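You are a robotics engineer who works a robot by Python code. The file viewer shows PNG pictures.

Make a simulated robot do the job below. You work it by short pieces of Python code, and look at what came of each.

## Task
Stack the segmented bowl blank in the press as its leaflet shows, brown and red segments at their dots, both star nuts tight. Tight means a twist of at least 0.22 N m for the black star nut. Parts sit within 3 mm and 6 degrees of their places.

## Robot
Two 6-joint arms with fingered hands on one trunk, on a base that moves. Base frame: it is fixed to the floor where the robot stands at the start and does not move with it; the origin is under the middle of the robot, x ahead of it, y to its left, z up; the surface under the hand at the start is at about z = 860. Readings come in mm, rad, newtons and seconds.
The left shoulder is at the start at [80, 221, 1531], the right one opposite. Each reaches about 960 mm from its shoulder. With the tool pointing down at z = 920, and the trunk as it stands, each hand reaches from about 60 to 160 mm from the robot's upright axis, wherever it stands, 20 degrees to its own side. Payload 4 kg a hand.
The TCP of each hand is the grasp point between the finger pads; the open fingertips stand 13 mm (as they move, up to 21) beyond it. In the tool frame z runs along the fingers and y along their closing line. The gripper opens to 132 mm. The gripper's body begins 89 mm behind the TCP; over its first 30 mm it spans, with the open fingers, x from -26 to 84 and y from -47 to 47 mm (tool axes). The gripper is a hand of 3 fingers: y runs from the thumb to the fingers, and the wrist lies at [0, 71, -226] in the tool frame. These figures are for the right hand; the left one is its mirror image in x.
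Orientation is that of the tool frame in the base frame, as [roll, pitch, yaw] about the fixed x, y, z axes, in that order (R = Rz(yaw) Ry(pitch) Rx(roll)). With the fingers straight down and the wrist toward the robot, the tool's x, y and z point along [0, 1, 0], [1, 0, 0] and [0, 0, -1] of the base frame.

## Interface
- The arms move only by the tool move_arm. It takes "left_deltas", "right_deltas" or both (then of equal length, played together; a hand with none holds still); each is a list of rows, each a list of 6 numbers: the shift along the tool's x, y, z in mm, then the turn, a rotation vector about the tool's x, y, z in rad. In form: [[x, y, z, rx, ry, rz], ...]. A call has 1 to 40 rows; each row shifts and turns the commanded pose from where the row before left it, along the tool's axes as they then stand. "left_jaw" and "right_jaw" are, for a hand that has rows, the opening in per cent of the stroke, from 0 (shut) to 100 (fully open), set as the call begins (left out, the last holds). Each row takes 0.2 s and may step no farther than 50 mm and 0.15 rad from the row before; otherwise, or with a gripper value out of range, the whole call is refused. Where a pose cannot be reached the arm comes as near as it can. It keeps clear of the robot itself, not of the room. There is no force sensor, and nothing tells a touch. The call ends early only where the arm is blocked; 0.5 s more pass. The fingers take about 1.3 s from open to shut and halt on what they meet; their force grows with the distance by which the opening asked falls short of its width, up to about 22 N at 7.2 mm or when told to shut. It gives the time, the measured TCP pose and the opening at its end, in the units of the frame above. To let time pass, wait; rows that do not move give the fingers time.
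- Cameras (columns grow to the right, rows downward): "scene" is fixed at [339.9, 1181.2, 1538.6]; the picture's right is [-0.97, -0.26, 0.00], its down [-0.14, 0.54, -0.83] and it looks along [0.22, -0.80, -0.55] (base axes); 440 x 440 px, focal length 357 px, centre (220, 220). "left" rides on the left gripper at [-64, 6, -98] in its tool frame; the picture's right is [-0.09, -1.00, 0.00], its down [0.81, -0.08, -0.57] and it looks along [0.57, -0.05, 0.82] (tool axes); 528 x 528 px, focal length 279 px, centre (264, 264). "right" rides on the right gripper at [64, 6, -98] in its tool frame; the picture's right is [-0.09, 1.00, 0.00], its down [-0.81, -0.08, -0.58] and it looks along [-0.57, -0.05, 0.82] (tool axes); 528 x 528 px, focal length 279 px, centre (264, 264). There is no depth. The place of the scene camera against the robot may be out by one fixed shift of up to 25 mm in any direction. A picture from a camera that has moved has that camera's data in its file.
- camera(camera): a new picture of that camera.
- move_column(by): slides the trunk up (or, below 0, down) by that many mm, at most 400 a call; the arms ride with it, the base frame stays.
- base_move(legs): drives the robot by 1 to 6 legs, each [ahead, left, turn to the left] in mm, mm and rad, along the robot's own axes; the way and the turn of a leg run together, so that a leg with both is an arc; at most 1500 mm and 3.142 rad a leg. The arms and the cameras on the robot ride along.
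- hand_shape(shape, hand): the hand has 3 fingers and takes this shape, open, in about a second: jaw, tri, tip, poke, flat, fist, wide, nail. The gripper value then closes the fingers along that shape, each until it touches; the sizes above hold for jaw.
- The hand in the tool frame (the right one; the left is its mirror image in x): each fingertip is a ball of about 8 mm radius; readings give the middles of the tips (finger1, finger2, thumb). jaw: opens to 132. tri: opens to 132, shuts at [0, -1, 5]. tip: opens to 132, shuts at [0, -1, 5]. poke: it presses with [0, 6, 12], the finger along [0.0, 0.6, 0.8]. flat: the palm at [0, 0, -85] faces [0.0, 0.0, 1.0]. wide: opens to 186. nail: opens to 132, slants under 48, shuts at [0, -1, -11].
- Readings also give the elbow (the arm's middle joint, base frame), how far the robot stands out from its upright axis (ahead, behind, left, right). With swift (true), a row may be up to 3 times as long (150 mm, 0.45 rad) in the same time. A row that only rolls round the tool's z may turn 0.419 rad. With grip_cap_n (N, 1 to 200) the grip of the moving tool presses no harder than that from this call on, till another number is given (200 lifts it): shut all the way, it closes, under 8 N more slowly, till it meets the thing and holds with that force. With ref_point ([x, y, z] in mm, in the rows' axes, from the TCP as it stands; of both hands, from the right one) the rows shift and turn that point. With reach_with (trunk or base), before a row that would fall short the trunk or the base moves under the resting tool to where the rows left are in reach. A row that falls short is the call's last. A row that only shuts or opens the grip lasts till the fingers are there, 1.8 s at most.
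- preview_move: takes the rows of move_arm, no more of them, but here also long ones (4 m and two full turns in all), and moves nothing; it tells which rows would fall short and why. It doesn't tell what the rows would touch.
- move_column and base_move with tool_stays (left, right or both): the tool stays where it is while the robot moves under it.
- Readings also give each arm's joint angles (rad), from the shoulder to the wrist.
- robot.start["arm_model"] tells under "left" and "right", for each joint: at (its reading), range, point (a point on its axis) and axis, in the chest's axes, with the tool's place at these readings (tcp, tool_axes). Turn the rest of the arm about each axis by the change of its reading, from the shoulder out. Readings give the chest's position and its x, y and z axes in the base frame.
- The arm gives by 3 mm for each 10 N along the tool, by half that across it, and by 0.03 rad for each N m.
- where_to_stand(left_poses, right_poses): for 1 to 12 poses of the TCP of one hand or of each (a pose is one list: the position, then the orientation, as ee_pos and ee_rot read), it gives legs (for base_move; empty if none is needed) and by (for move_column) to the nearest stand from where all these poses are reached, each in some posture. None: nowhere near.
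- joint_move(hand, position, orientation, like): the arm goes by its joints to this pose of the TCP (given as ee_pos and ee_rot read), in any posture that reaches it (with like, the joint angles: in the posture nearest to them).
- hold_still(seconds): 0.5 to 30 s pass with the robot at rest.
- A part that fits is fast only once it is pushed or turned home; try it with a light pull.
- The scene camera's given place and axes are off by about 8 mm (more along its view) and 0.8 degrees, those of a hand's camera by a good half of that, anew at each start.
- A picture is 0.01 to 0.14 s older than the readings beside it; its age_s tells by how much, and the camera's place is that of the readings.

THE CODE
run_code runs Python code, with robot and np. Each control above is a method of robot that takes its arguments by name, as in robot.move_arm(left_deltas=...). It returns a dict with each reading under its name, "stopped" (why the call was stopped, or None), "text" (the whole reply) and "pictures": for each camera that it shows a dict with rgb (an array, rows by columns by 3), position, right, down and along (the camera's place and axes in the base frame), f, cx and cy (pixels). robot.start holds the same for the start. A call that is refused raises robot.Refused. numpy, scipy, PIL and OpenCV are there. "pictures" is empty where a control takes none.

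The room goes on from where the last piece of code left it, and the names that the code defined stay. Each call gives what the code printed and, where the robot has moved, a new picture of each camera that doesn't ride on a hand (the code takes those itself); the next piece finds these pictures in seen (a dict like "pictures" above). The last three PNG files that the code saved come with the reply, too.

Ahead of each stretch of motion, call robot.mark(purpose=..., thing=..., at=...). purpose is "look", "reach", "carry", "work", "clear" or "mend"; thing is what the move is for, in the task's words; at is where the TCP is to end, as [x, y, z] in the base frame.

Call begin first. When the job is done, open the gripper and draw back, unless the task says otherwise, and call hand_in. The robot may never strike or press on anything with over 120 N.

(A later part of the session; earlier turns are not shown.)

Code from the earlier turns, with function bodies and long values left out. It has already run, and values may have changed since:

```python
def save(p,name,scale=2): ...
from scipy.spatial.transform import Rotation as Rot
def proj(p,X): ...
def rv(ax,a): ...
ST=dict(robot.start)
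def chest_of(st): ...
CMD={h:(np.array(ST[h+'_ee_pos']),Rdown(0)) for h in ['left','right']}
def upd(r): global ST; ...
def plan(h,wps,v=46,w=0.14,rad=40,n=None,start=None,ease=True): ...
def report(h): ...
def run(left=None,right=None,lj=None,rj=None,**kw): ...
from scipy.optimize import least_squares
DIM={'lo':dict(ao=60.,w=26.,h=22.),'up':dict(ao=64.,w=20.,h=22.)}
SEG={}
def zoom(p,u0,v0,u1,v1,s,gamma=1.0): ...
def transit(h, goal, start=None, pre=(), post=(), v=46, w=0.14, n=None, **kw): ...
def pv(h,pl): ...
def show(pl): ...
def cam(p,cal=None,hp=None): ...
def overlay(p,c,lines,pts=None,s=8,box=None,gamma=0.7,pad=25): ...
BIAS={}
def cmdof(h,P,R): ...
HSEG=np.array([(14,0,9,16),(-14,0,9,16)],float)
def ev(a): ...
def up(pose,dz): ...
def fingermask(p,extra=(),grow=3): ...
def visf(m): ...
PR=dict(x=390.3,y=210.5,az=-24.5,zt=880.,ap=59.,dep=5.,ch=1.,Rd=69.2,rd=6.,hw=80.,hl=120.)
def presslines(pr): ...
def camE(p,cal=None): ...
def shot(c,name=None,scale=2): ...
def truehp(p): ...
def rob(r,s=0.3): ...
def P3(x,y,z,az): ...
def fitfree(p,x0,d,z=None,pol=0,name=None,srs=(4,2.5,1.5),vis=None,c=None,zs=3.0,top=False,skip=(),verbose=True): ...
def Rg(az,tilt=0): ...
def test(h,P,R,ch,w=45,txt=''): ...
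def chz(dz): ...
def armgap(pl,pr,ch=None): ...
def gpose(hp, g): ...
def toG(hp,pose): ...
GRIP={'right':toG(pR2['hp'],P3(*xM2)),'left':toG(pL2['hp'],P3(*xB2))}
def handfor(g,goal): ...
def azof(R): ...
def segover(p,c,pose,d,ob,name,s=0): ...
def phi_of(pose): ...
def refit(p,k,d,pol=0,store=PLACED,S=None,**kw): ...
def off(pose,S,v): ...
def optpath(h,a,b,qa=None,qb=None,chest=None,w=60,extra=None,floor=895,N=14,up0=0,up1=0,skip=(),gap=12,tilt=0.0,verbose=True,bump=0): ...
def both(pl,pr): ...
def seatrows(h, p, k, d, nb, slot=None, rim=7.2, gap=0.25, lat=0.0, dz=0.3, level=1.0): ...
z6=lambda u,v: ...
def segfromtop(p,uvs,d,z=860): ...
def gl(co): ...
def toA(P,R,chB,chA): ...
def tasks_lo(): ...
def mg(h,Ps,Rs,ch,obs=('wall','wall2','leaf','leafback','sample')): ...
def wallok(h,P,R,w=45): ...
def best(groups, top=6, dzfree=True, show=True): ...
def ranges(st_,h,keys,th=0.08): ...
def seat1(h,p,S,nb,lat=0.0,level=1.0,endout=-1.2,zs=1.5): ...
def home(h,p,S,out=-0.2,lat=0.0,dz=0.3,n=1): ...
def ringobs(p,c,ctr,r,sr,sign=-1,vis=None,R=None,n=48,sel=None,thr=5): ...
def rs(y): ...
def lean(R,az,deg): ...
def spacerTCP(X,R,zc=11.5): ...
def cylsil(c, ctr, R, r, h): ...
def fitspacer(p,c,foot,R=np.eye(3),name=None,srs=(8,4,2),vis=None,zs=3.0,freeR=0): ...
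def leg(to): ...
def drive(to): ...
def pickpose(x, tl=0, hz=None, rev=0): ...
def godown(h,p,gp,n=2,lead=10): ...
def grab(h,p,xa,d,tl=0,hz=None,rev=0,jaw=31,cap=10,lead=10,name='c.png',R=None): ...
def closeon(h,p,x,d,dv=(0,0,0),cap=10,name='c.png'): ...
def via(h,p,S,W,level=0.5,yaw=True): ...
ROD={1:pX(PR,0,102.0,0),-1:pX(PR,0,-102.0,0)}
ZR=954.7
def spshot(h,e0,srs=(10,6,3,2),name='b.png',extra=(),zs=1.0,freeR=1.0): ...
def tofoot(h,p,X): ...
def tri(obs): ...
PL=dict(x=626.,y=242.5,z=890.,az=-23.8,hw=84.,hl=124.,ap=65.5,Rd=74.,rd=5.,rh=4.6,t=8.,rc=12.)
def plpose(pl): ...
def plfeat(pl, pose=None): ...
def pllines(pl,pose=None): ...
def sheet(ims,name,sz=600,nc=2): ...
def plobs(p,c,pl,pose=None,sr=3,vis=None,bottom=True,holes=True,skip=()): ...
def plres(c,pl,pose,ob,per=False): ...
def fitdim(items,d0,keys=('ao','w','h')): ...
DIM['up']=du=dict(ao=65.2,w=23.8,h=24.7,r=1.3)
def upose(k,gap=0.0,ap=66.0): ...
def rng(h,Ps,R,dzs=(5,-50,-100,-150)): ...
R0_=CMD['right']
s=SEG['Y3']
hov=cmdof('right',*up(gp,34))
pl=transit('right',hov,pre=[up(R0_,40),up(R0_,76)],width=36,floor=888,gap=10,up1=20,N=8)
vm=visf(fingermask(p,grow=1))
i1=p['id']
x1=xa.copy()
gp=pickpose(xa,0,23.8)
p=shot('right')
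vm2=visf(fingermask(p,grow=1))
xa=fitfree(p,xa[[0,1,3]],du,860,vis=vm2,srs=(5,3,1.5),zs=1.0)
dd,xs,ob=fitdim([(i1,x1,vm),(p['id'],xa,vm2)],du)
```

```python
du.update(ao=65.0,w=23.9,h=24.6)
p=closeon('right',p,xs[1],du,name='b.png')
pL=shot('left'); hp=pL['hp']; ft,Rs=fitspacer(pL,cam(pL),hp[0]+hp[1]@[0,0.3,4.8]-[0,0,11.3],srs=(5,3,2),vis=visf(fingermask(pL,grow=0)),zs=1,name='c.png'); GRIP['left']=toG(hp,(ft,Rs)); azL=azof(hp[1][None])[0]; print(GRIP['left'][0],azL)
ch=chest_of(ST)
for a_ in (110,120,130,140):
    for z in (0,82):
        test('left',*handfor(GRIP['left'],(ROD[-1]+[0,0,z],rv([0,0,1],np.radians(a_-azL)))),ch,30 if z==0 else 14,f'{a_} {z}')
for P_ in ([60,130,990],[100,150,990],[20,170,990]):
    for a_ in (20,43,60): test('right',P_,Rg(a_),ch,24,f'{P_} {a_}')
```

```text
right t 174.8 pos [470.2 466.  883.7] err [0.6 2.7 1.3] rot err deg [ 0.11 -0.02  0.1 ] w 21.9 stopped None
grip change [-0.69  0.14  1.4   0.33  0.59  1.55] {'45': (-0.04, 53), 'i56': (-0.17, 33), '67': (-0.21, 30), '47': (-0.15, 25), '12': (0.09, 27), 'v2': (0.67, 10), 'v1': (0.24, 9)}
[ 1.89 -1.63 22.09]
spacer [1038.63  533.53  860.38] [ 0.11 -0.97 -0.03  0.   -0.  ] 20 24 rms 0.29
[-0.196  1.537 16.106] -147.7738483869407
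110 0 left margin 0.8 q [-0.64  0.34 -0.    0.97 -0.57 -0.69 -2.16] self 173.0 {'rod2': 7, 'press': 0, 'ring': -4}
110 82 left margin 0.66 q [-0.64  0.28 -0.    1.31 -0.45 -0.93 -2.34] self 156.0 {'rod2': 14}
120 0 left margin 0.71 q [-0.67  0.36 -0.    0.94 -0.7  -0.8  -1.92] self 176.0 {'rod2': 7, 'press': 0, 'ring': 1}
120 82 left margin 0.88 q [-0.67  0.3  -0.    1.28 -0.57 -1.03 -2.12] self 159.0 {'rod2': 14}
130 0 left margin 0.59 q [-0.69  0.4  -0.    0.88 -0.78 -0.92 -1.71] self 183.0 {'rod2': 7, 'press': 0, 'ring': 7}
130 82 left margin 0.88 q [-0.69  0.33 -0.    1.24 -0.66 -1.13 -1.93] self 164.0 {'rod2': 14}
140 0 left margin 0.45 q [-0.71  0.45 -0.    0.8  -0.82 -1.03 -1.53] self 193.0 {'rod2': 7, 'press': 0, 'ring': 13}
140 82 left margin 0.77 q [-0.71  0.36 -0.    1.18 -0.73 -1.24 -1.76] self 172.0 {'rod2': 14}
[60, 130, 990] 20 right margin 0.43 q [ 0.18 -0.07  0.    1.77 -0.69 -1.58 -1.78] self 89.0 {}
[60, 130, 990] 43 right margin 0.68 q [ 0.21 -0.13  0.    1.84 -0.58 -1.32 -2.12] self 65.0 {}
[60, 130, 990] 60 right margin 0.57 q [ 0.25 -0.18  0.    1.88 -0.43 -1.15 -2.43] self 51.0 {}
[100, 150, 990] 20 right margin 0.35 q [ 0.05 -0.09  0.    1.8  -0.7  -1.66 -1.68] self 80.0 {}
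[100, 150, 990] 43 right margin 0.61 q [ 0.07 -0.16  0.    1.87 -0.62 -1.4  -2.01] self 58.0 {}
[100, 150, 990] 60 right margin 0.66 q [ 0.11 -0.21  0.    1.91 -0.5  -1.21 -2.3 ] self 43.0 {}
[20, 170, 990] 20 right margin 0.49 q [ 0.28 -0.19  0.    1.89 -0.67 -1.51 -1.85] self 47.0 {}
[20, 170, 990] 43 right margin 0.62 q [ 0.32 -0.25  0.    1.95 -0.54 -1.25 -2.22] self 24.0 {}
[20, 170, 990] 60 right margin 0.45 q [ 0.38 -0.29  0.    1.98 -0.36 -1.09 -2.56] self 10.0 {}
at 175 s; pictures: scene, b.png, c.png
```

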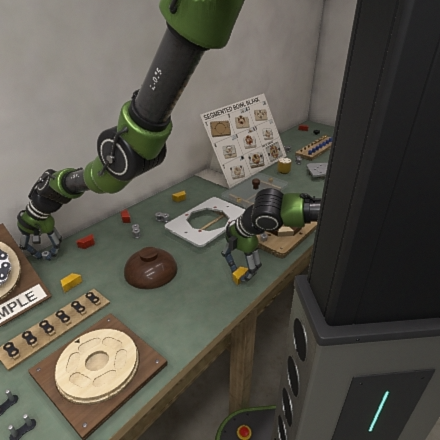

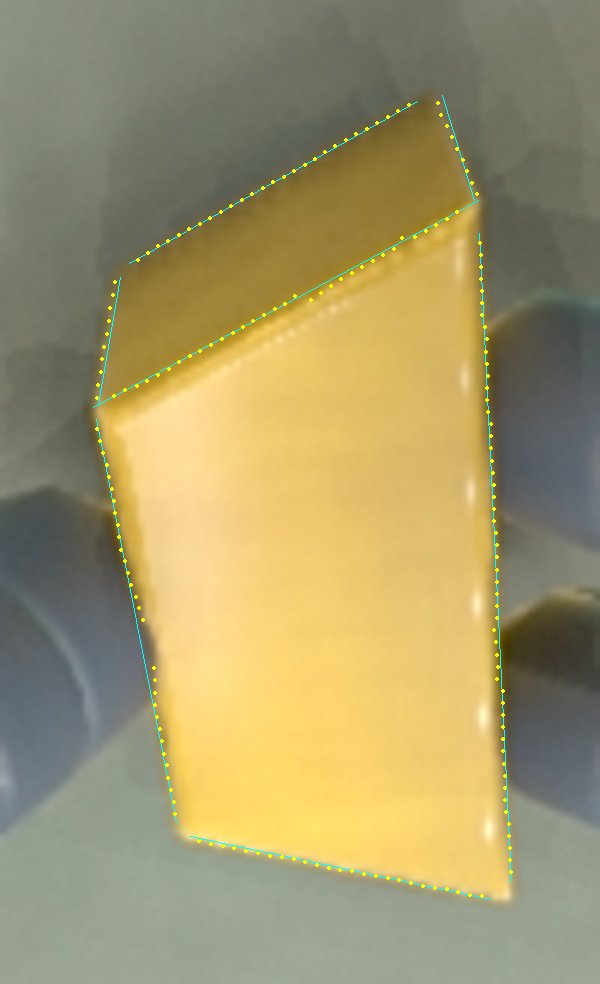

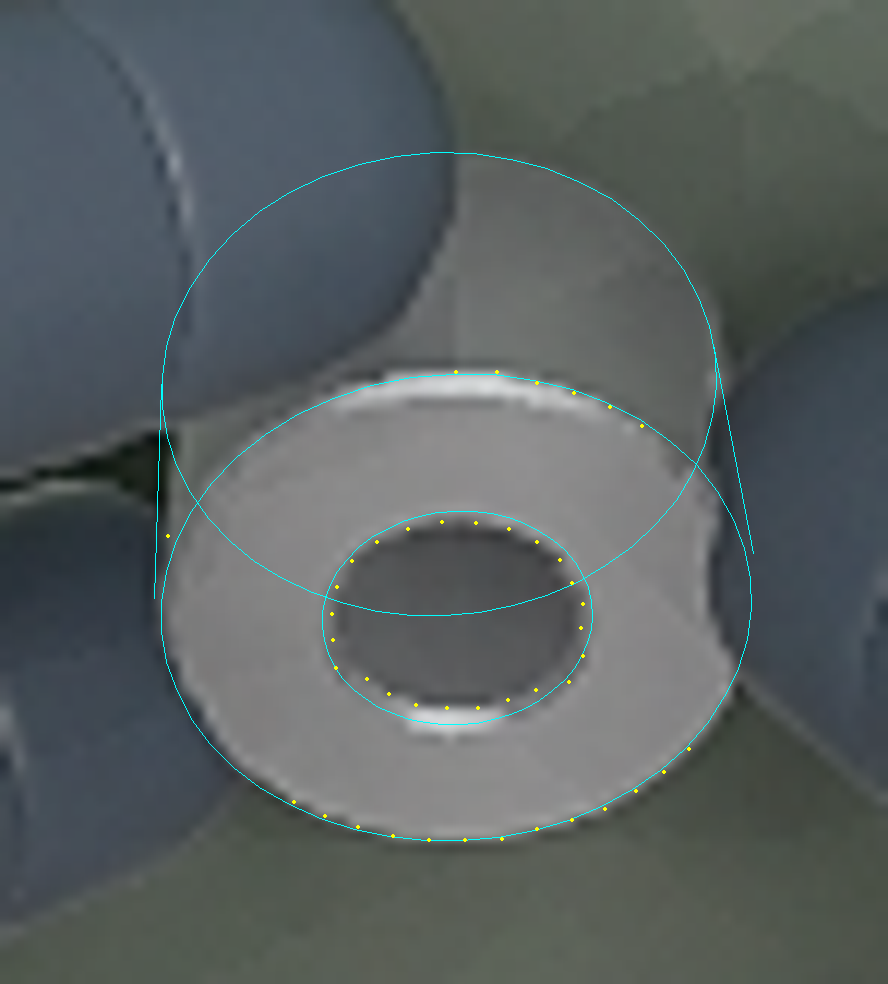

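```python
BIAS['left']=(np.array([2.5,-1.5,-4.5]),np.eye(3))
hpL=handfor(GRIP['left'],(np.r_[ROD[-1][:2],ZR+9],rv([0,0,1],np.radians(145-azL)))); gL=cmdof('left',*hpL); L0=CMD['left']; R0_=CMD['right']
plL=transit('left',gL,pre=[(L0[0]+[-3,1.5,32],L0[1])],width=14,extra=np.array([[0,0,4,13.]]),floor=890,gap=14,up0=20,up1=15,N=16); show(plL)
Wr=(np.array([70,140,985.]),Rg(50))
plR=transit('right',Wr,pre=[up(R0_,26)],width=22,extra=HSEG,floor=890,gap=20,up0=15,N=12); show(plR)
ok=both(plL,plR); print(armgap(plL,plR))
```

```text
left clear {'wall': 16, 'rod2': 2, 'floor': -2} margin 0.56 self 122.0 tilt 7.0 zmax 998.0 len 838.0 807.0
[1038.  533.  896.] az -148 tilt 7
[1024.  521.  935.] az -151 tilt 6
[990. 493. 948.] az -154 tilt 6
[954. 465. 953.] az -158 tilt 6
[918. 438. 955.] az -161 tilt 5
[881. 411. 957.] az -164 tilt 5
[843. 385. 959.] az -168 tilt 5
[805. 360. 962.] az -171 tilt 4
[767. 335. 964.] az -175 tilt 4
[728. 310. 967.] az -178 tilt 4
[689. 286. 970.] az 178 tilt 3
[650. 263. 974.] az 175 tilt 3
[610. 240. 978.] az 171 tilt 3
[570. 218. 982.] az 168 tilt 3
[530. 197. 987.] az 164 tilt 4
[490. 176. 991.] az 161 tilt 4
[449. 155. 995.] az 157 tilt 5
[408. 136. 998.] az 153 tilt 5
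[367. 117. 992.] az 148 tilt 6
[353. 111. 975.] az 145 tilt 7
right clear {'floor': -7} margin 0.39 self 32.0 tilt 2.0 zmax 990.0 len 562.0 520.0
[470. 463. 905.] az 156 tilt 0
[464. 457. 950.] az 150 tilt 1
[443. 436. 977.] az 142 tilt 1
[416. 409. 986.] az 134 tilt 2
[385. 381. 990.] az 126 tilt 2
[353. 353. 990.] az 118 tilt 2
[321. 326. 989.] az 110 tilt 2
[289. 300. 988.] az 102 tilt 2
[256. 274. 987.] az 94 tilt 2
[224. 249. 986.] az 86 tilt 2
[190. 225. 986.] az 78 tilt 1
[157. 200. 985.] az 70 tilt 1
[122. 176. 985.] az 62 tilt 1
[ 88. 152. 985.] az 54 tilt 0
[ 70. 140. 985.] az 50 tilt 0
rows 20 arm gap 60.0 every row is in reach
[183. 142. 130. 138. 154. 175. 200. 222. 241. 252. 257. 258. 255. 245. 221. 182. 143. 106.  70.  60.]
at 175 s; pictures: scene
```

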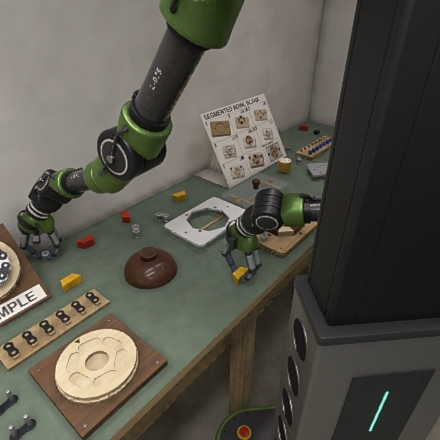

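```python
Wr=(np.array([35,140,985.]),Rg(45))
plR=transit('right',Wr,pre=[up(R0_,26)],width=22,extra=HSEG,floor=890,gap=20,up0=15,N=12)
if both(plL,plR):
    robot.mark(purpose='carry',thing='spacer',at=[float(x) for x in hpL[0]])
    run(left=plL,right=plR)
    pL=spshot('left',np.r_[-2,-1,0,0,0,0],srs=(14,8,4,2),zs=0.5,freeR=0.5)
    ls=presslines(PR)+cylsil(camE(pL),ROD[-1],np.eye(3),3.9,72)
    overlay(pL,camE(pL),ls,s=2,box=(0,0,528,528)).save('a.png')
```

```text
right clear {'floor': -7} margin 0.39 self 24.0 tilt 3.0 zmax 990.0 len 589.0 547.0
rows 20 arm gap 90.0 every row is in reach
left t 180.1 pos [351.2 113.5 980.3] err [-1.6  2.1  5. ] rot err deg [-0.25  0.13  0.12] w 12.0 stopped None
right t 180.1 pos [ 36.9 138.8 987.8] err [ 1.9 -1.2  2.8] rot err deg [ 0.11 -0.19  0.33] w 21.9 stopped None
locate 86 [-1.05  0.02  0.05  0.12  0.14 -0.04] n 121 rms 0.15 dotc3 screw2 screw3 side0 side2 side3
spacer [350.42 111.07 964.8 ] [-0.3  -0.55 -0.28  0.22 -0.24] 22 24 rms 0.92
  foot from rod [ 0.07 -0.85 10.15] above press 82.62 lean [-0.06 -0.11]
at 180 s; pictures: scene, b.png, a.png
```

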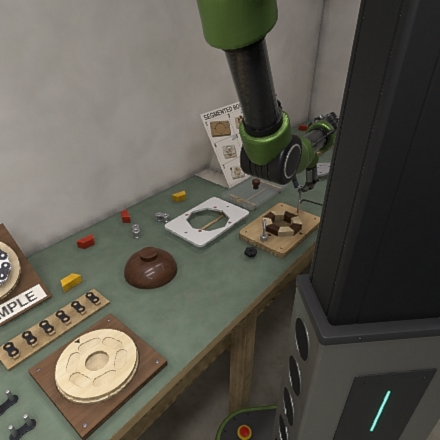

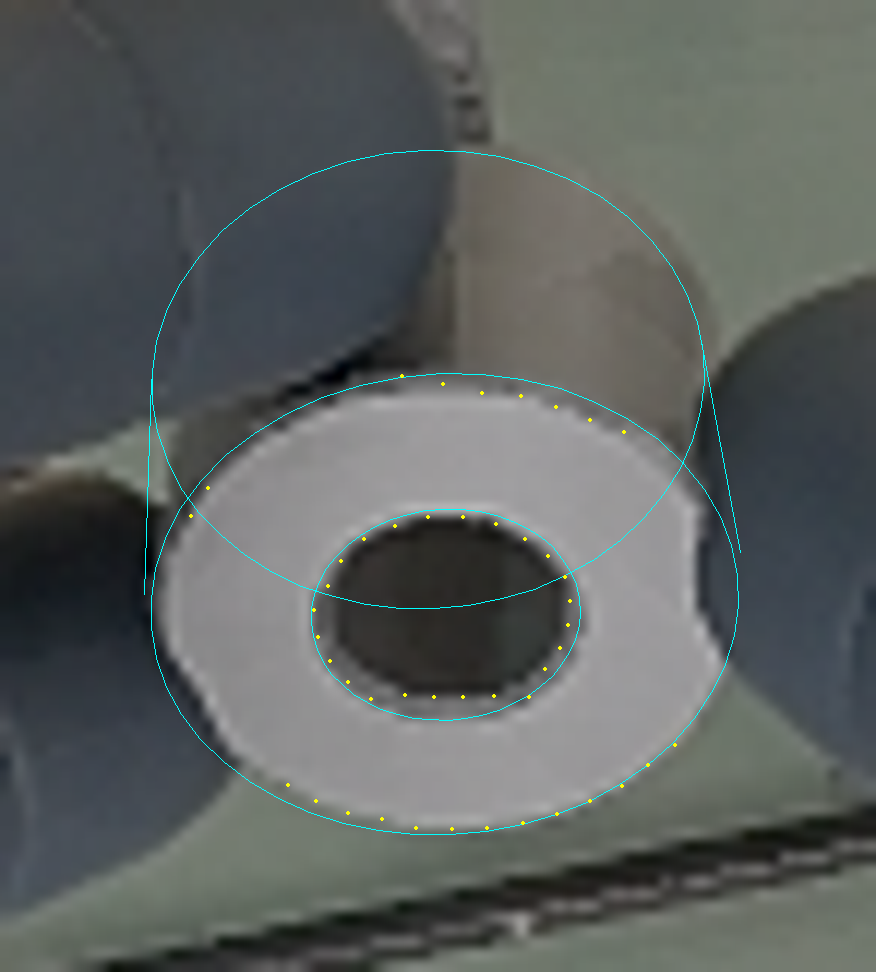

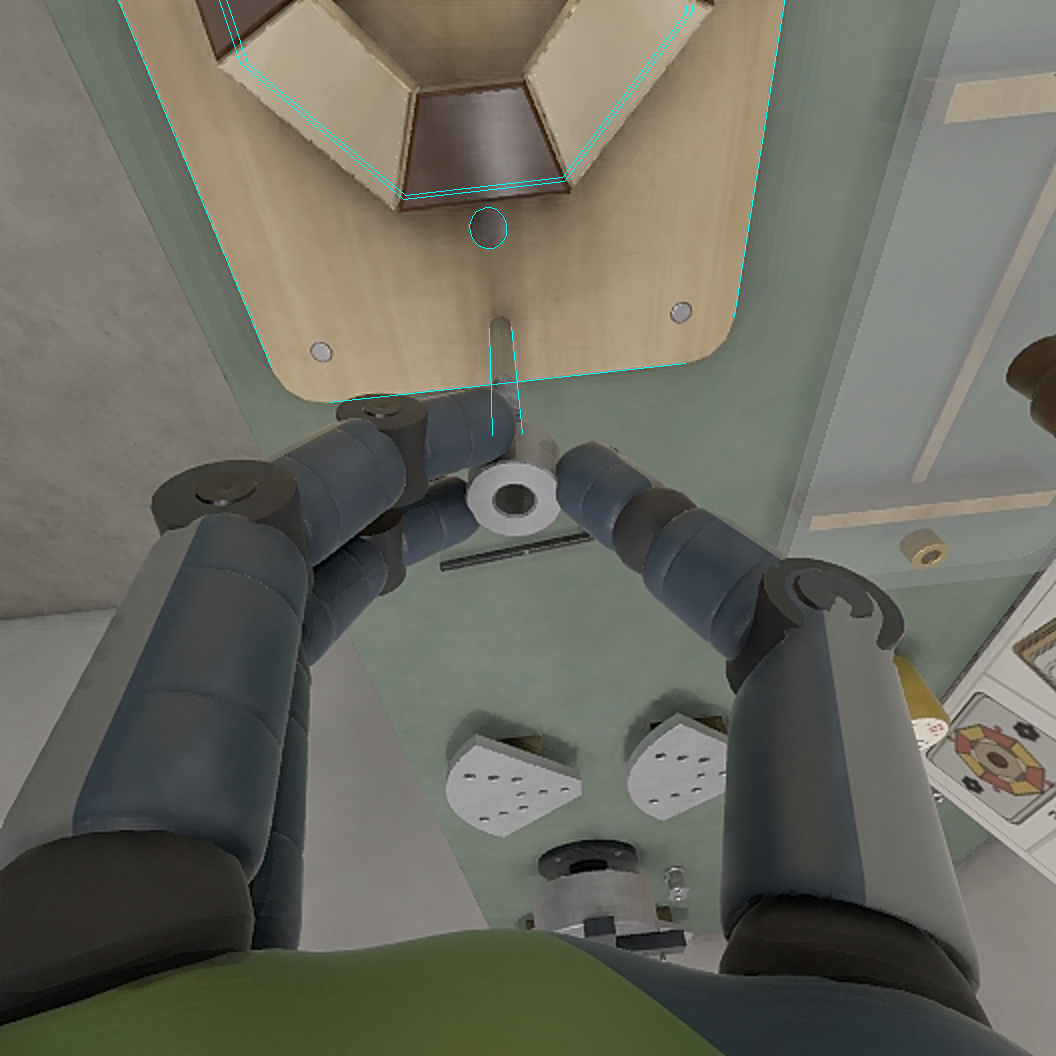

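```python
g1=tofoot('left',pL,np.r_[ROD[-1][:2]+0.3*ev(145)[:2],ZR+5.0]); plL=[g1,up(g1,-3),up(g1,-6),up(g1,-9),up(g1,-14),up(g1,-20)]
robot.mark(purpose='work',thing='spacer',at=[float(x) for x in plL[-1][0]])
run(left=plL)
g_old=GRIP['left']; pL=spshot('left',pL['e'],srs=(5,3,2),zs=1,freeR=2); print(GRIP['left'][0]-g_old[0]); save(pL,'a.png')
```

```text
left t 181.8 pos [351.4 113.8 954.8] err [-1.1  1.4  4.6] rot err deg [-0.25  0.13  0.12] w 12.2 stopped None
locate 87 [-1.15 -0.12 -0.7   0.1   0.06 -0.03] n 127 rms 0.12 dotc3 screw2 screw3 side0 side2 side3
spacer [350.2  111.81 938.6 ] [ 0.03 -1.12 -0.75  1.53 -2.59] 26 24 rms 0.28
  foot from rod [ -0.23  -0.26 -16.8 ] above press 55.67 lean [-2.66 -1.54]
[ 0.106 -0.939  0.812]
at 182 s; pictures: scene, b.png, a.png
```

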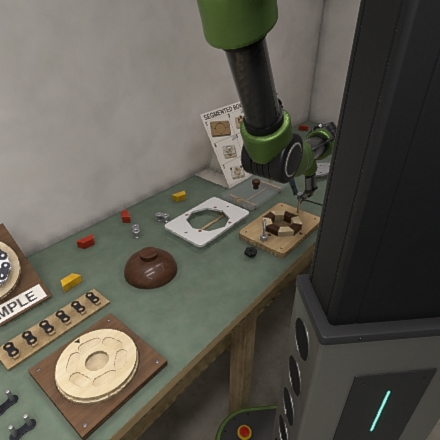

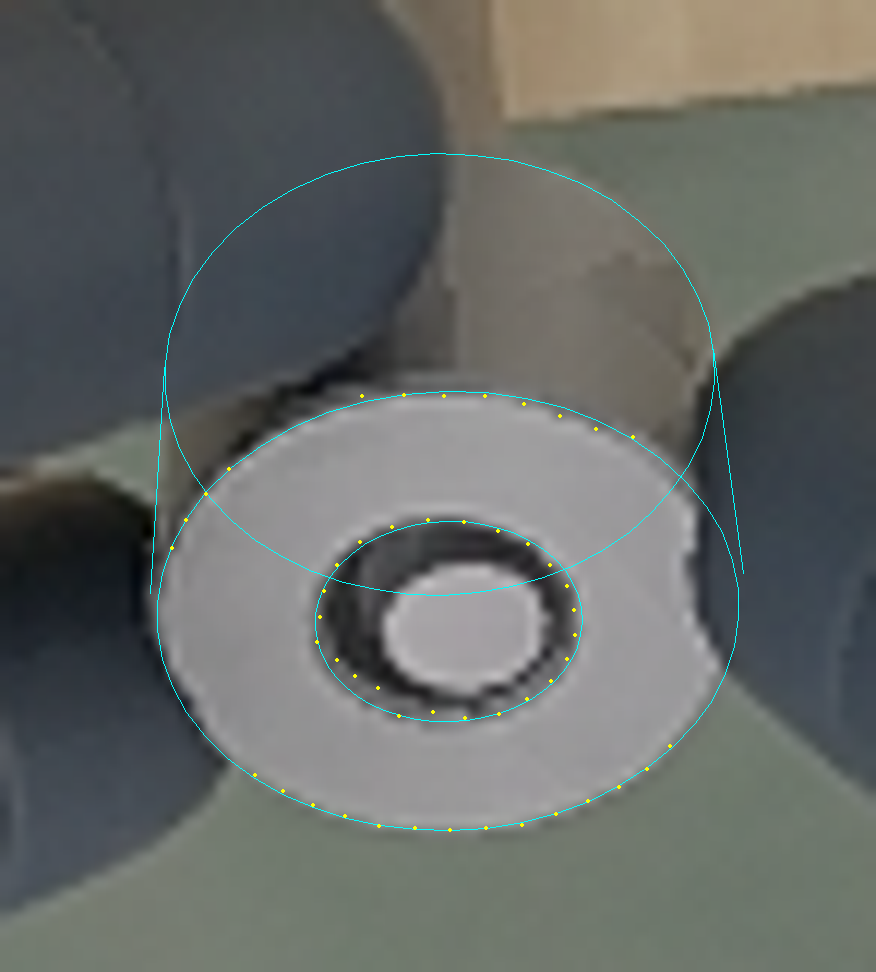

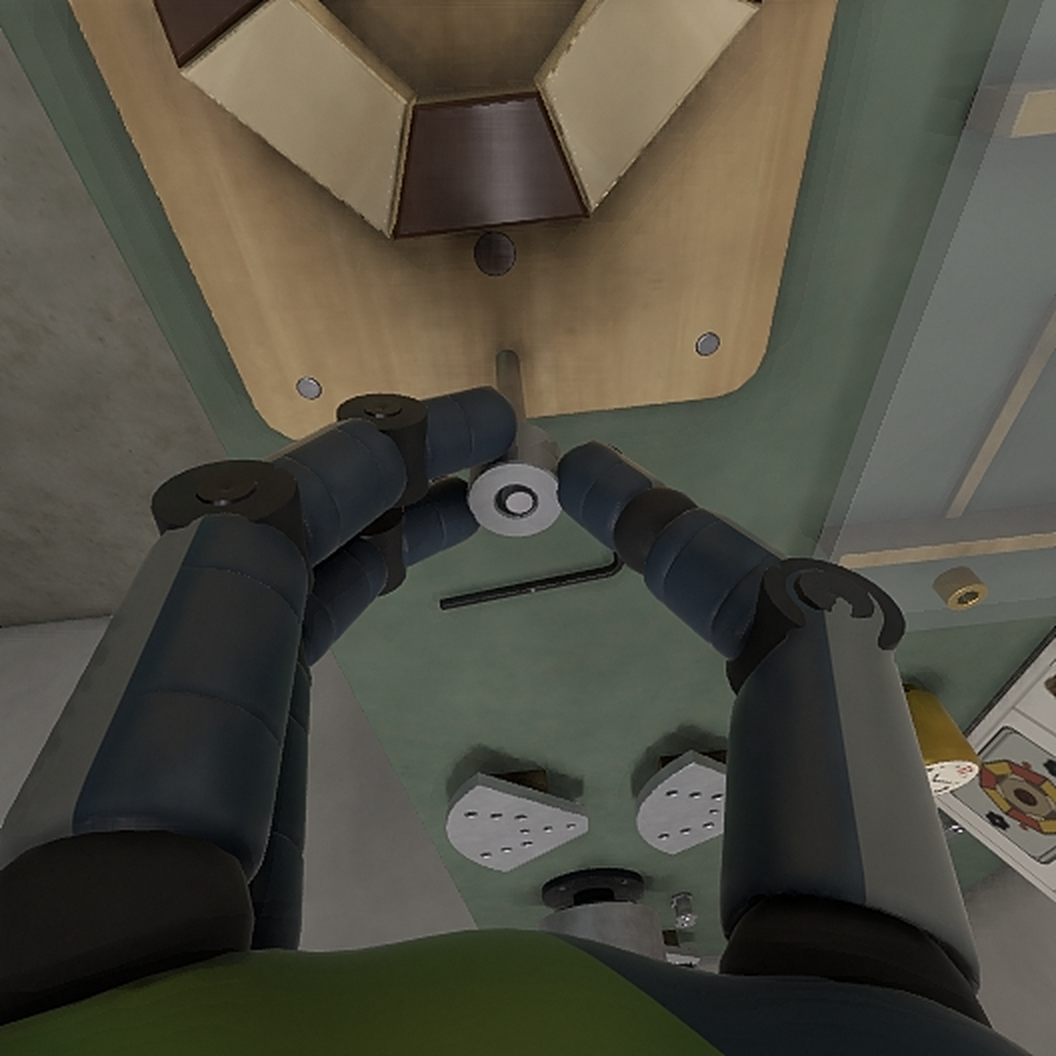

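```python
GRIP['left']=g_old
zf=gpose(truehp(pL),GRIP['left'])[0][2]
g=(CMD['left'][0]-0.7*ev(145)+[0,0,PR['zt']+2.2-zf],CMD['left'][1]); g1=(np.r_[g[0][:2],CMD['left'][0][2]-6],g[1])
run(left=[g1]+plan('left',[g],start=g1,n=5))
pL=spshot('left',pL['e'],srs=(5,3,2),zs=0.7,freeR=0.7); save(pL,'a.png')
```

```text
left t 183.4 pos [349.3 112.4 901.8] err [-3.8  0.4  5.8] rot err deg [-0.14 -0.02 -0.04] w 12.3 stopped None
locate 88 [-2.13 -0.46  0.58  0.16  0.19 -0.07] n 94 rms 0.15 dotc3 screw3 side0 side2 side3
spacer [350.3  111.42 885.22] [ 0.27 -0.76 -0.42  0.21 -0.24] 17 18 rms 0.72
  foot from rod [ -1.14  -0.97 -68.9 ] above press 3.57 lean [-0.3  -0.29]
at 183 s; pictures: scene, b.png, a.png
```

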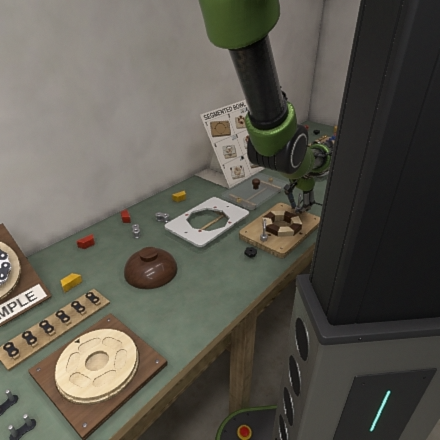

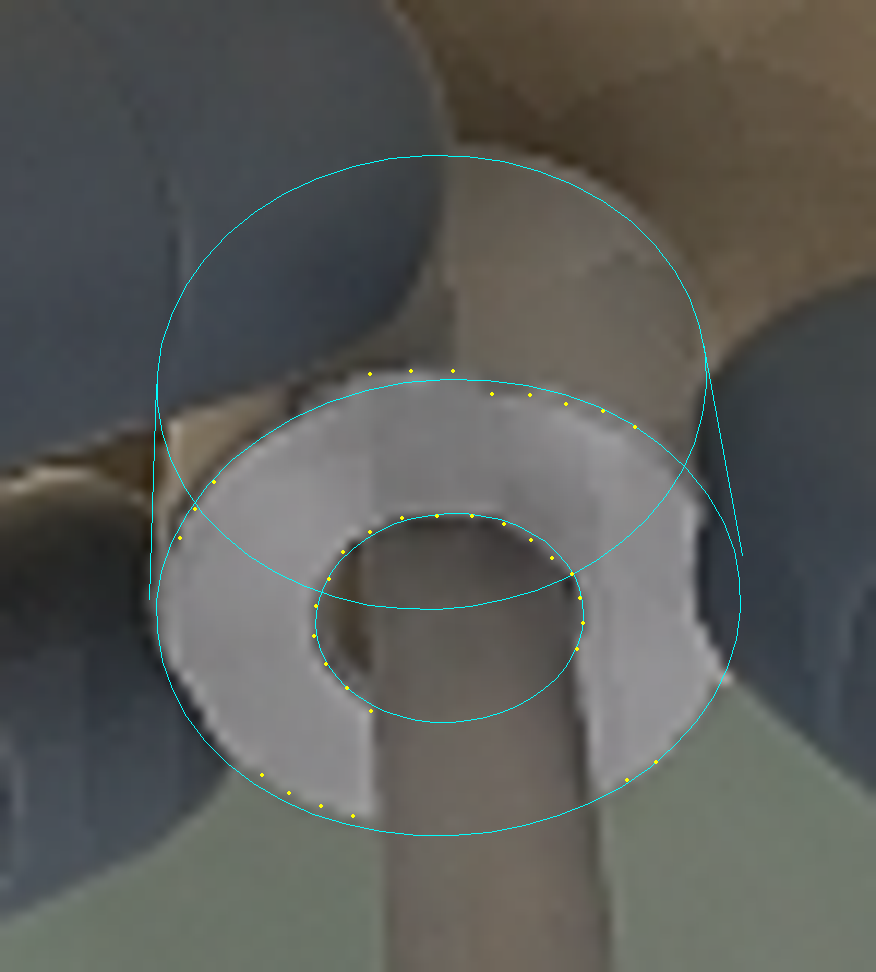

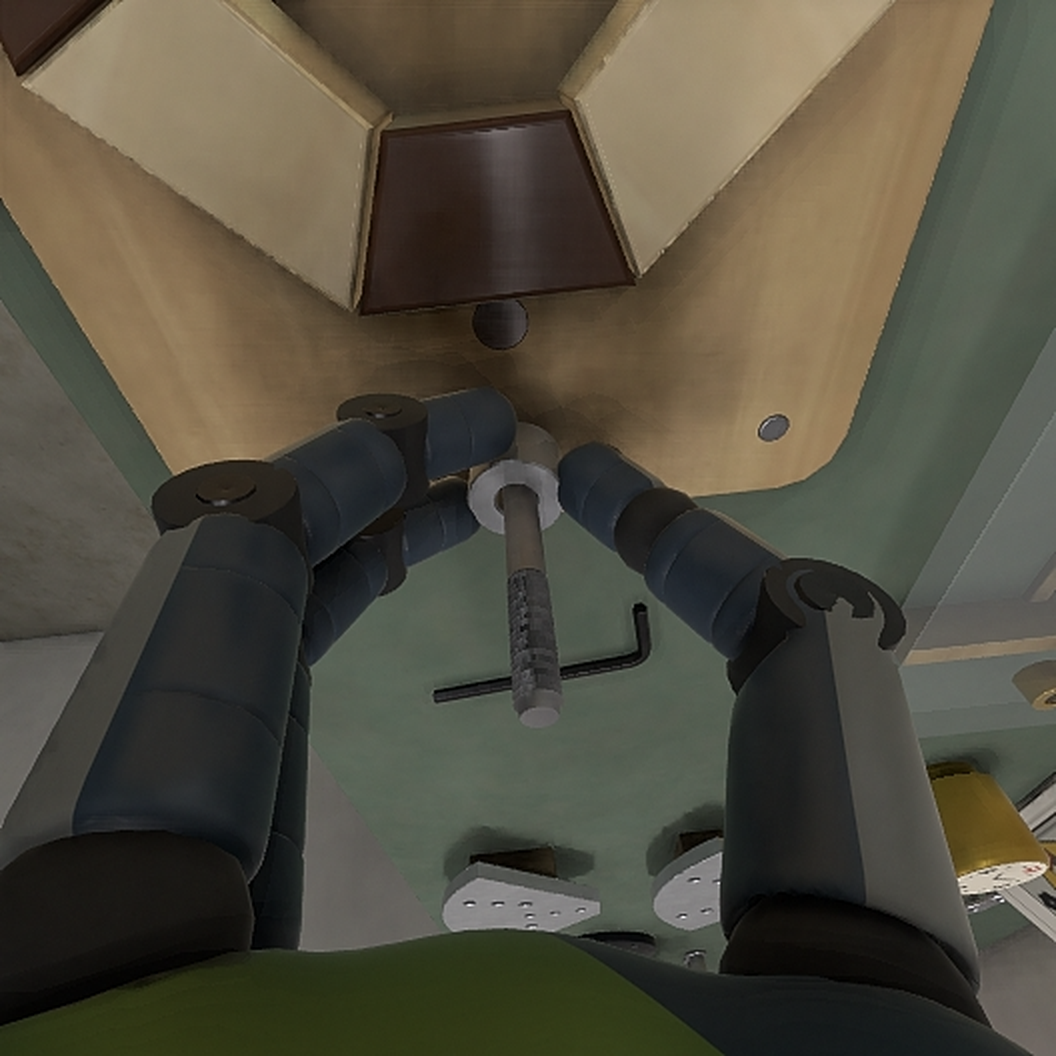

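```python
L0=CMD['left']; robot.mark(purpose='clear',thing='spacer',at=[float(x) for x in L0[0]+[0,0,80]])
run(left=[up(L0,-2.4)]); run(left=[CMD['left']],lj=24)
pL=shot('left','b.png',1)
L0=CMD['left']; BIAS['left']=(np.array([3.5,-1.0,-4.5]),np.eye(3))
RP=Rg(PL['az']+180); hov=cmdof('left',[PL['x'],PL['y'],915],RP)
pl=transit('left',hov,pre=[up(L0,40),up(L0,80)],width=34,floor=895,gap=10,up1=12,N=8); show(pl)
if pv('left',pl):
    robot.mark(purpose='reach',thing='white plate',at=[PL['x'],PL['y'],876.])
    run(left=pl)
    r=upd(robot.hand_shape(shape='wide',hand='left')); print(r['left_fingertips'],r['left_gripper_width'],r['left_shape']); report('left')
    p=shot('left','a.png')
```

```text
left t 184.1 pos [351.  112.8 898.7] err [-2.1  0.8  5.1] rot err deg [-0.14 -0.02 -0.04] w 11.3 stopped None
left t 185.3 pos [348.7 112.9 899.6] err [-4.4  0.9  6. ] rot err deg [-0.14 -0.02 -0.04] w 31.0 stopped None
left clear {'rod2': 11, 'floor': 2} margin 0.69 self 129.0 tilt 7.0 zmax 977.0 len 321.0 314.0
[353. 112. 916.] az 145 tilt 7
[353. 112. 960.] az 145 tilt 7
[378. 130. 977.] az 146 tilt 6
[418. 151. 974.] az 147 tilt 4
[458. 168. 967.] az 149 tilt 3
[499. 185. 958.] az 150 tilt 3
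[539. 202. 949.] az 152 tilt 2
[579. 219. 939.] az 153 tilt 1
[618. 236. 926.] az 154 tilt 0
[631. 242. 910.] az 155 tilt 0
every row is in reach
left t 187.9 pos [629.9 244.  913.1] err [-1.5  1.8  2.6] rot err deg [-0.07  0.26 -0.05] w 31.1 stopped None
[[-12.3, 97.8, -10.0], [11.8, 97.9, -8.2], [-0.2, -99.3, -11.6]] 180.6 wide
left t 188.8 pos [630.1 244.1 913.5] err [-1.3  1.9  3. ] rot err deg [-0.07  0.13 -0.05] w 180.6 stopped None
at 189 s; pictures: scene, b.png, a.png
```

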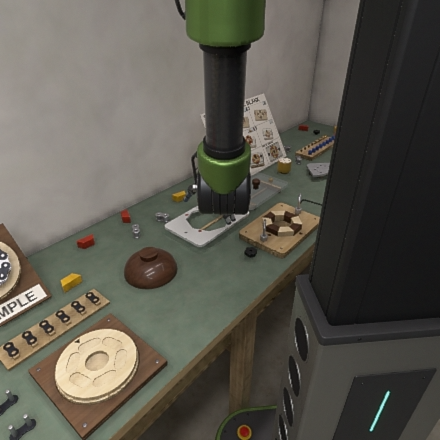

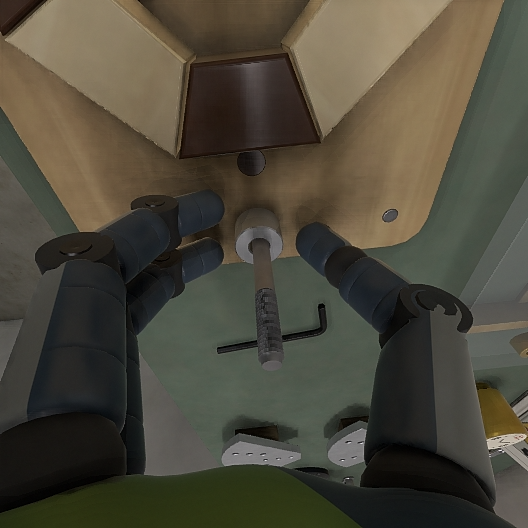

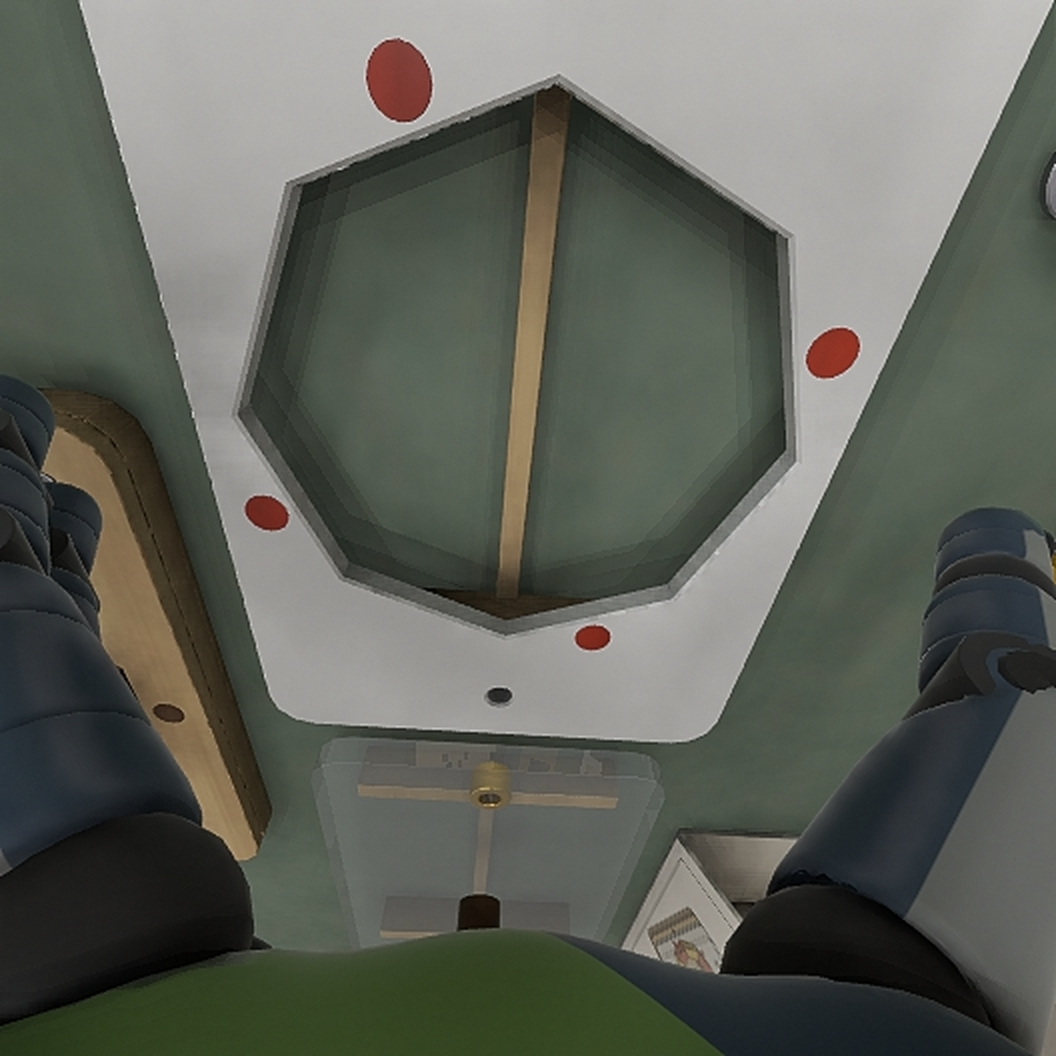

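```python
def plfit(p,c,pose,pl=None,srs=(6,3,2),vis=None,sig=(10,10,3,0.3,0.3,2),keys=(),name=None,skip=(),bottom=True,verbose=True):
    pl=dict(pl or PL)
    def ps(y): return pose[0]+pose[1]@y[:3],pose[1]@Rot.from_rotvec(np.radians(y[3:6])).as_matrix()
    y=np.r_[np.zeros(6),[pl[k] for k in keys]]
    for sr in srs:
        ob=plobs(p,c,{**pl,**dict(zip(keys,y[6:]))},ps(y),sr,vis,bottom=bottom,skip=skip)
        y=least_squares(lambda y:np.r_[rob(plres(c,{**pl,**dict(zip(keys,y[6:]))},ps(y),ob),0.35)*0.5,y[:6]/np.array(sig)],y).x
    pl.update(zip(keys,y[6:]))
    if verbose: print('plate',y.round(2),plres(c,pl,ps(y),ob,True))
    if name: overlay(p,c,[l for l in pllines(pl,ps(y)) if proj(c,np.array(l))[1].min()>15],np.vstack([o[1][:,1:3] for o in ob]),s=2,box=(0,0,528,528),gamma=1).save(name)
    return ps(y),pl
m=np.zeros((528,528),np.uint8); m[455:]=1
pose,pl_=plfit(p,cam(p),plpose(PL),vis=visf(m),sig=(10,10,2,0.2,0.2,2),keys=('hw','hl','ap','rd','rh','t'),name='a.png',srs=(10,5,3,2))
print(pose[0])
hp=p['hp']; T_=np.array(ST['left_fingertips']); print(proj(cam(p),hp[0]+T_@hp[1].T)[0]*2)
zoom(p,440,230,528,400,6,0.7).save('b.png'); zoom(p,260,25,420,140,7,0.8).save('c.png')
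```

```text
plate [  2.81   4.27  -0.13   0.03  -0.07  -0.03  82.11 124.37  65.72   5.8    4.33   6.94] {'t0': (0.03, 97), 't2': (0.03, 89), 't3': (-0.01, 44), 'ot0': (0.16, 26), 'ot1': (-0.27, 32), 'ot2': (-0.12, 33), 'ot3': (0.1, 27), 'ot4': (-0.11, 22), 'ot5': (-0.08, 18), 'ot6': (-0.12, 20), 'ot7': (-0.08, 21), 'ob0': (0.24, 25), 'ob3': (0.2, 26), 'ob4': (-0.04, 22), 'ob5': (-0.06, 19), 'ob6': (-0.13, 19), 'ob7': (-0.03, 21), 'd0': (-0.04, 24), 'd1': (0.09, 24), 'd2': (-0.13, 24), 'd3': (-0.18, 24), 'h-1': (-0.01, 24)}
[632.285 245.889 889.708]
[[-14.509 430.15 ]
 [ 45.804 531.574]
 [985.186 560.74 ]]
at 189 s; pictures: a.png, b.png, c.png
```

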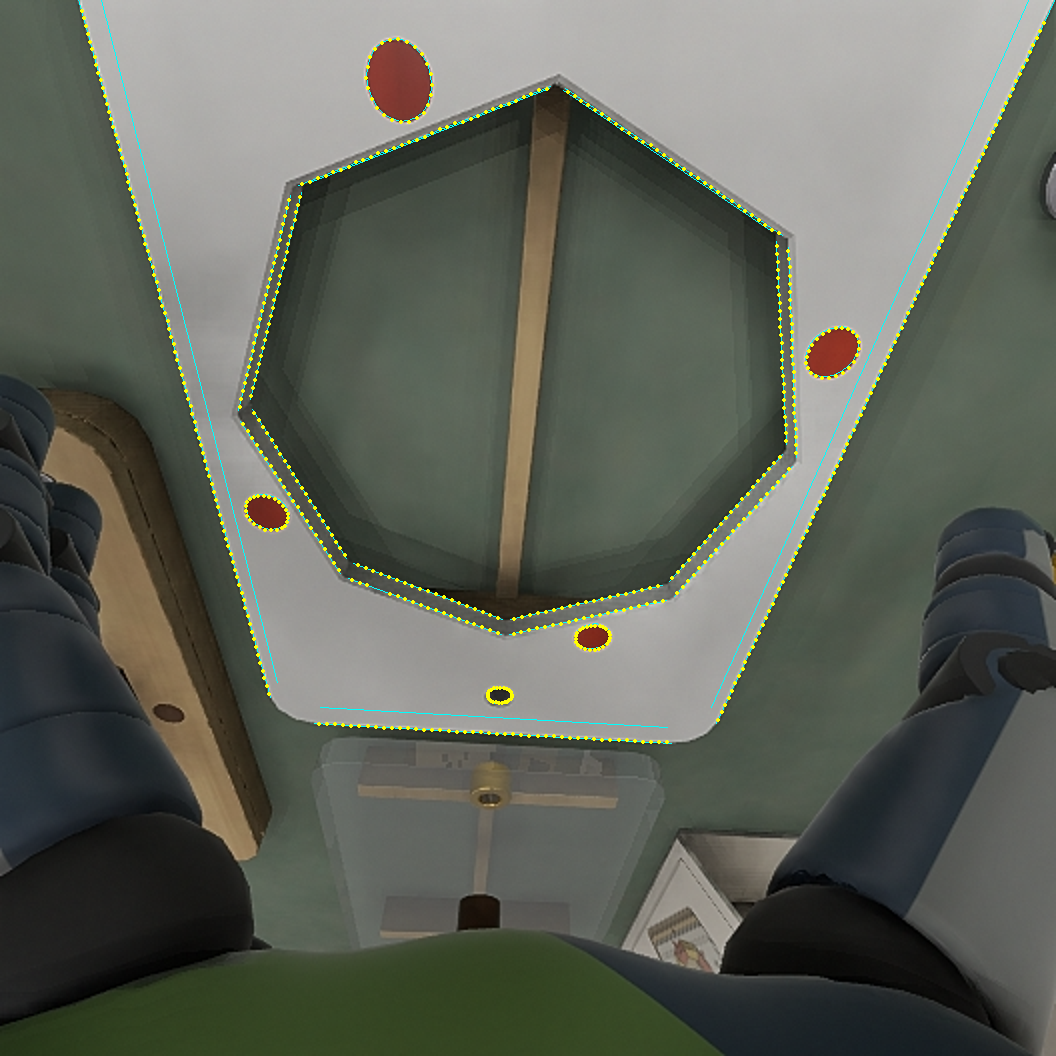

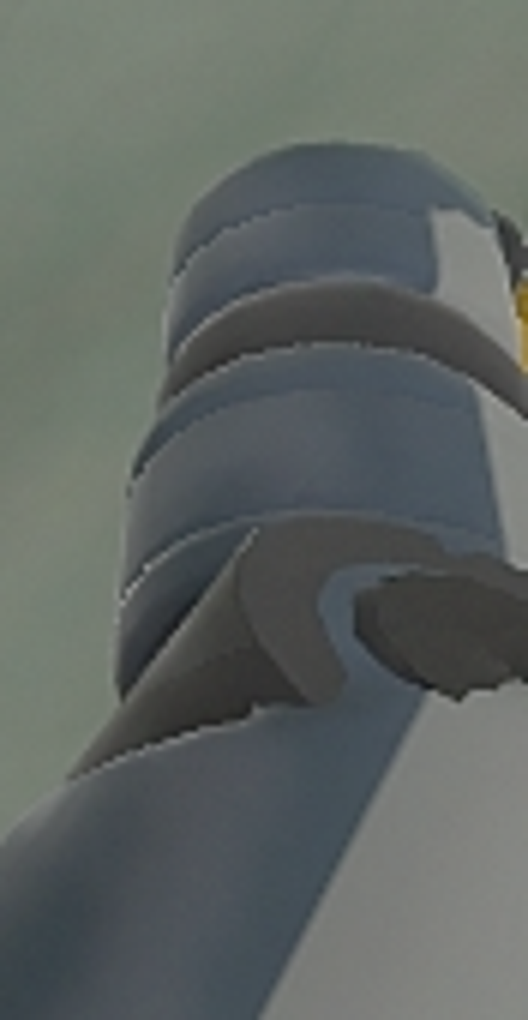

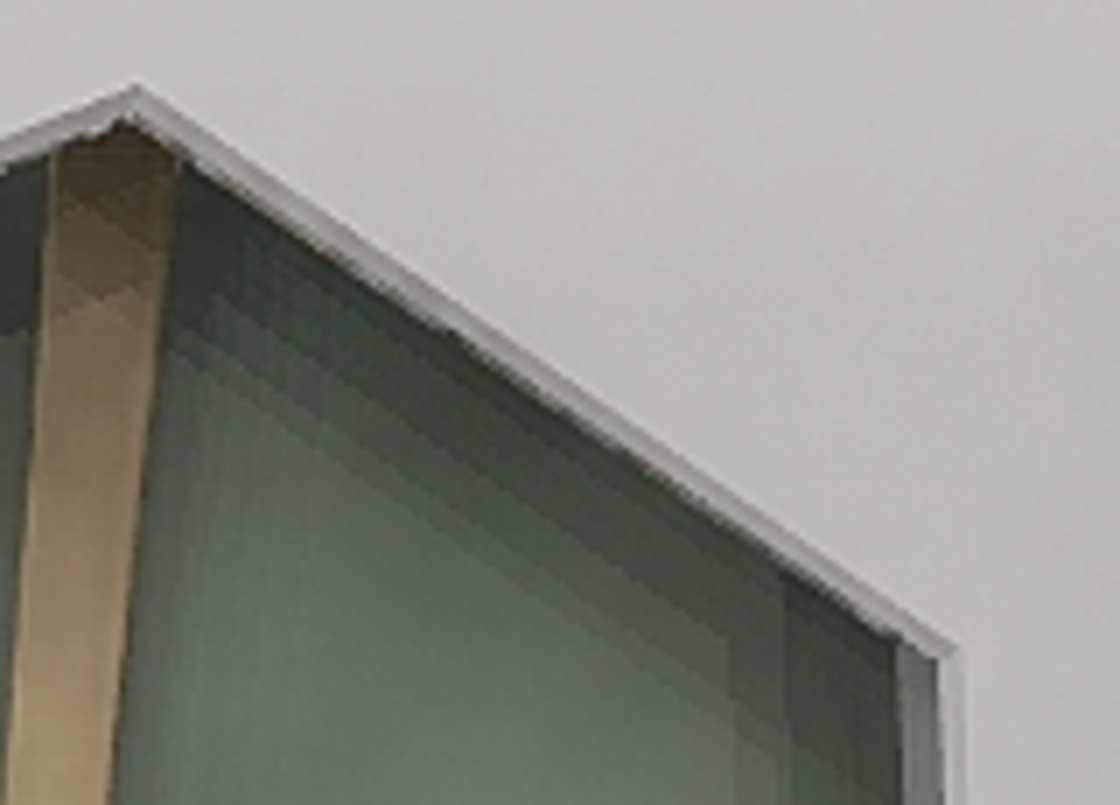

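```python
PL.update(hw=82.2,hl=124.0,ap=65.9,rd=5.8,rh=4.35,t=7.8)
pose,_=plfit(p,cam(p),pose,vis=visf(m),sig=(10,10,2,0.2,0.2,2),srs=(3,2),skip=('ob0','ob3','ob4','ob5','ob6','ob7'))
Rh=Rg(phi_of(pose)+180); gp=(np.r_[pose[0][:2],pose[0][2]-4.5]+Rh[:,1]*0.6,Rh)
run(left=godown('left',p,gp,n=2,lead=8),lj=94)
print(ST['left_fingertips'])
p=shot('left'); pose,_=plfit(p,cam(p),pose,vis=visf(m),sig=(10,10,3,0.2,0.2,2),srs=(6,3,2),name='a.png',bottom=False)
print('plate in tool',toG(p['hp'],pose)[0].round(2))
```

```text
plate [ 0.02 -0.19 -0.13 -0.06  0.01 -0.01] {'t0': (0.04, 97), 't2': (0.05, 89), 't3': (0.13, 44), 'ot0': (0.01, 26), 'ot1': (-0.21, 32), 'ot2': (-0.07, 33), 'ot3': (0.01, 27), 'ot4': (-0.37, 22), 'ot5': (-0.41, 20), 'ot6': (-0.45, 20), 'ot7': (-0.35, 21), 'd0': (-0.03, 24), 'd1': (0.07, 24), 'd2': (-0.08, 24), 'd3': (-0.15, 24), 'h-1': (-0.03, 24)}
left t 190.0 pos [632.7 244.9 886.7] err [-0.1  1.7  5.9] rot err deg [-0.12  0.31  0.06] w 176.5 stopped None
[[-11.2, 96.0, -8.9], [12.4, 95.8, -9.1], [-0.3, -96.1, -9.7]]
plate [-0.14 -0.38 -0.61 -0.14 -0.08 -0.01] {'t0': (0.05, 77), 't2': (0.04, 77), 't3': (0.26, 50), 'ot0': (-0.27, 30), 'ot1': (0.19, 41), 'ot2': (-0.4, 42), 'ot3': (-0.06, 32), 'ot4': (-0.54, 26), 'ot5': (-0.68, 23), 'ot6': (-0.63, 23), 'ot7': (-0.56, 24), 'd0': (0.04, 24), 'd1': (0.24, 24), 'd2': (-0.05, 24), 'd3': (-0.15, 24), 'h-1': (0.02, 24)}
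plate in tool [-0.5  -0.21 -3.85]
at 190 s; pictures: scene, a.png
```

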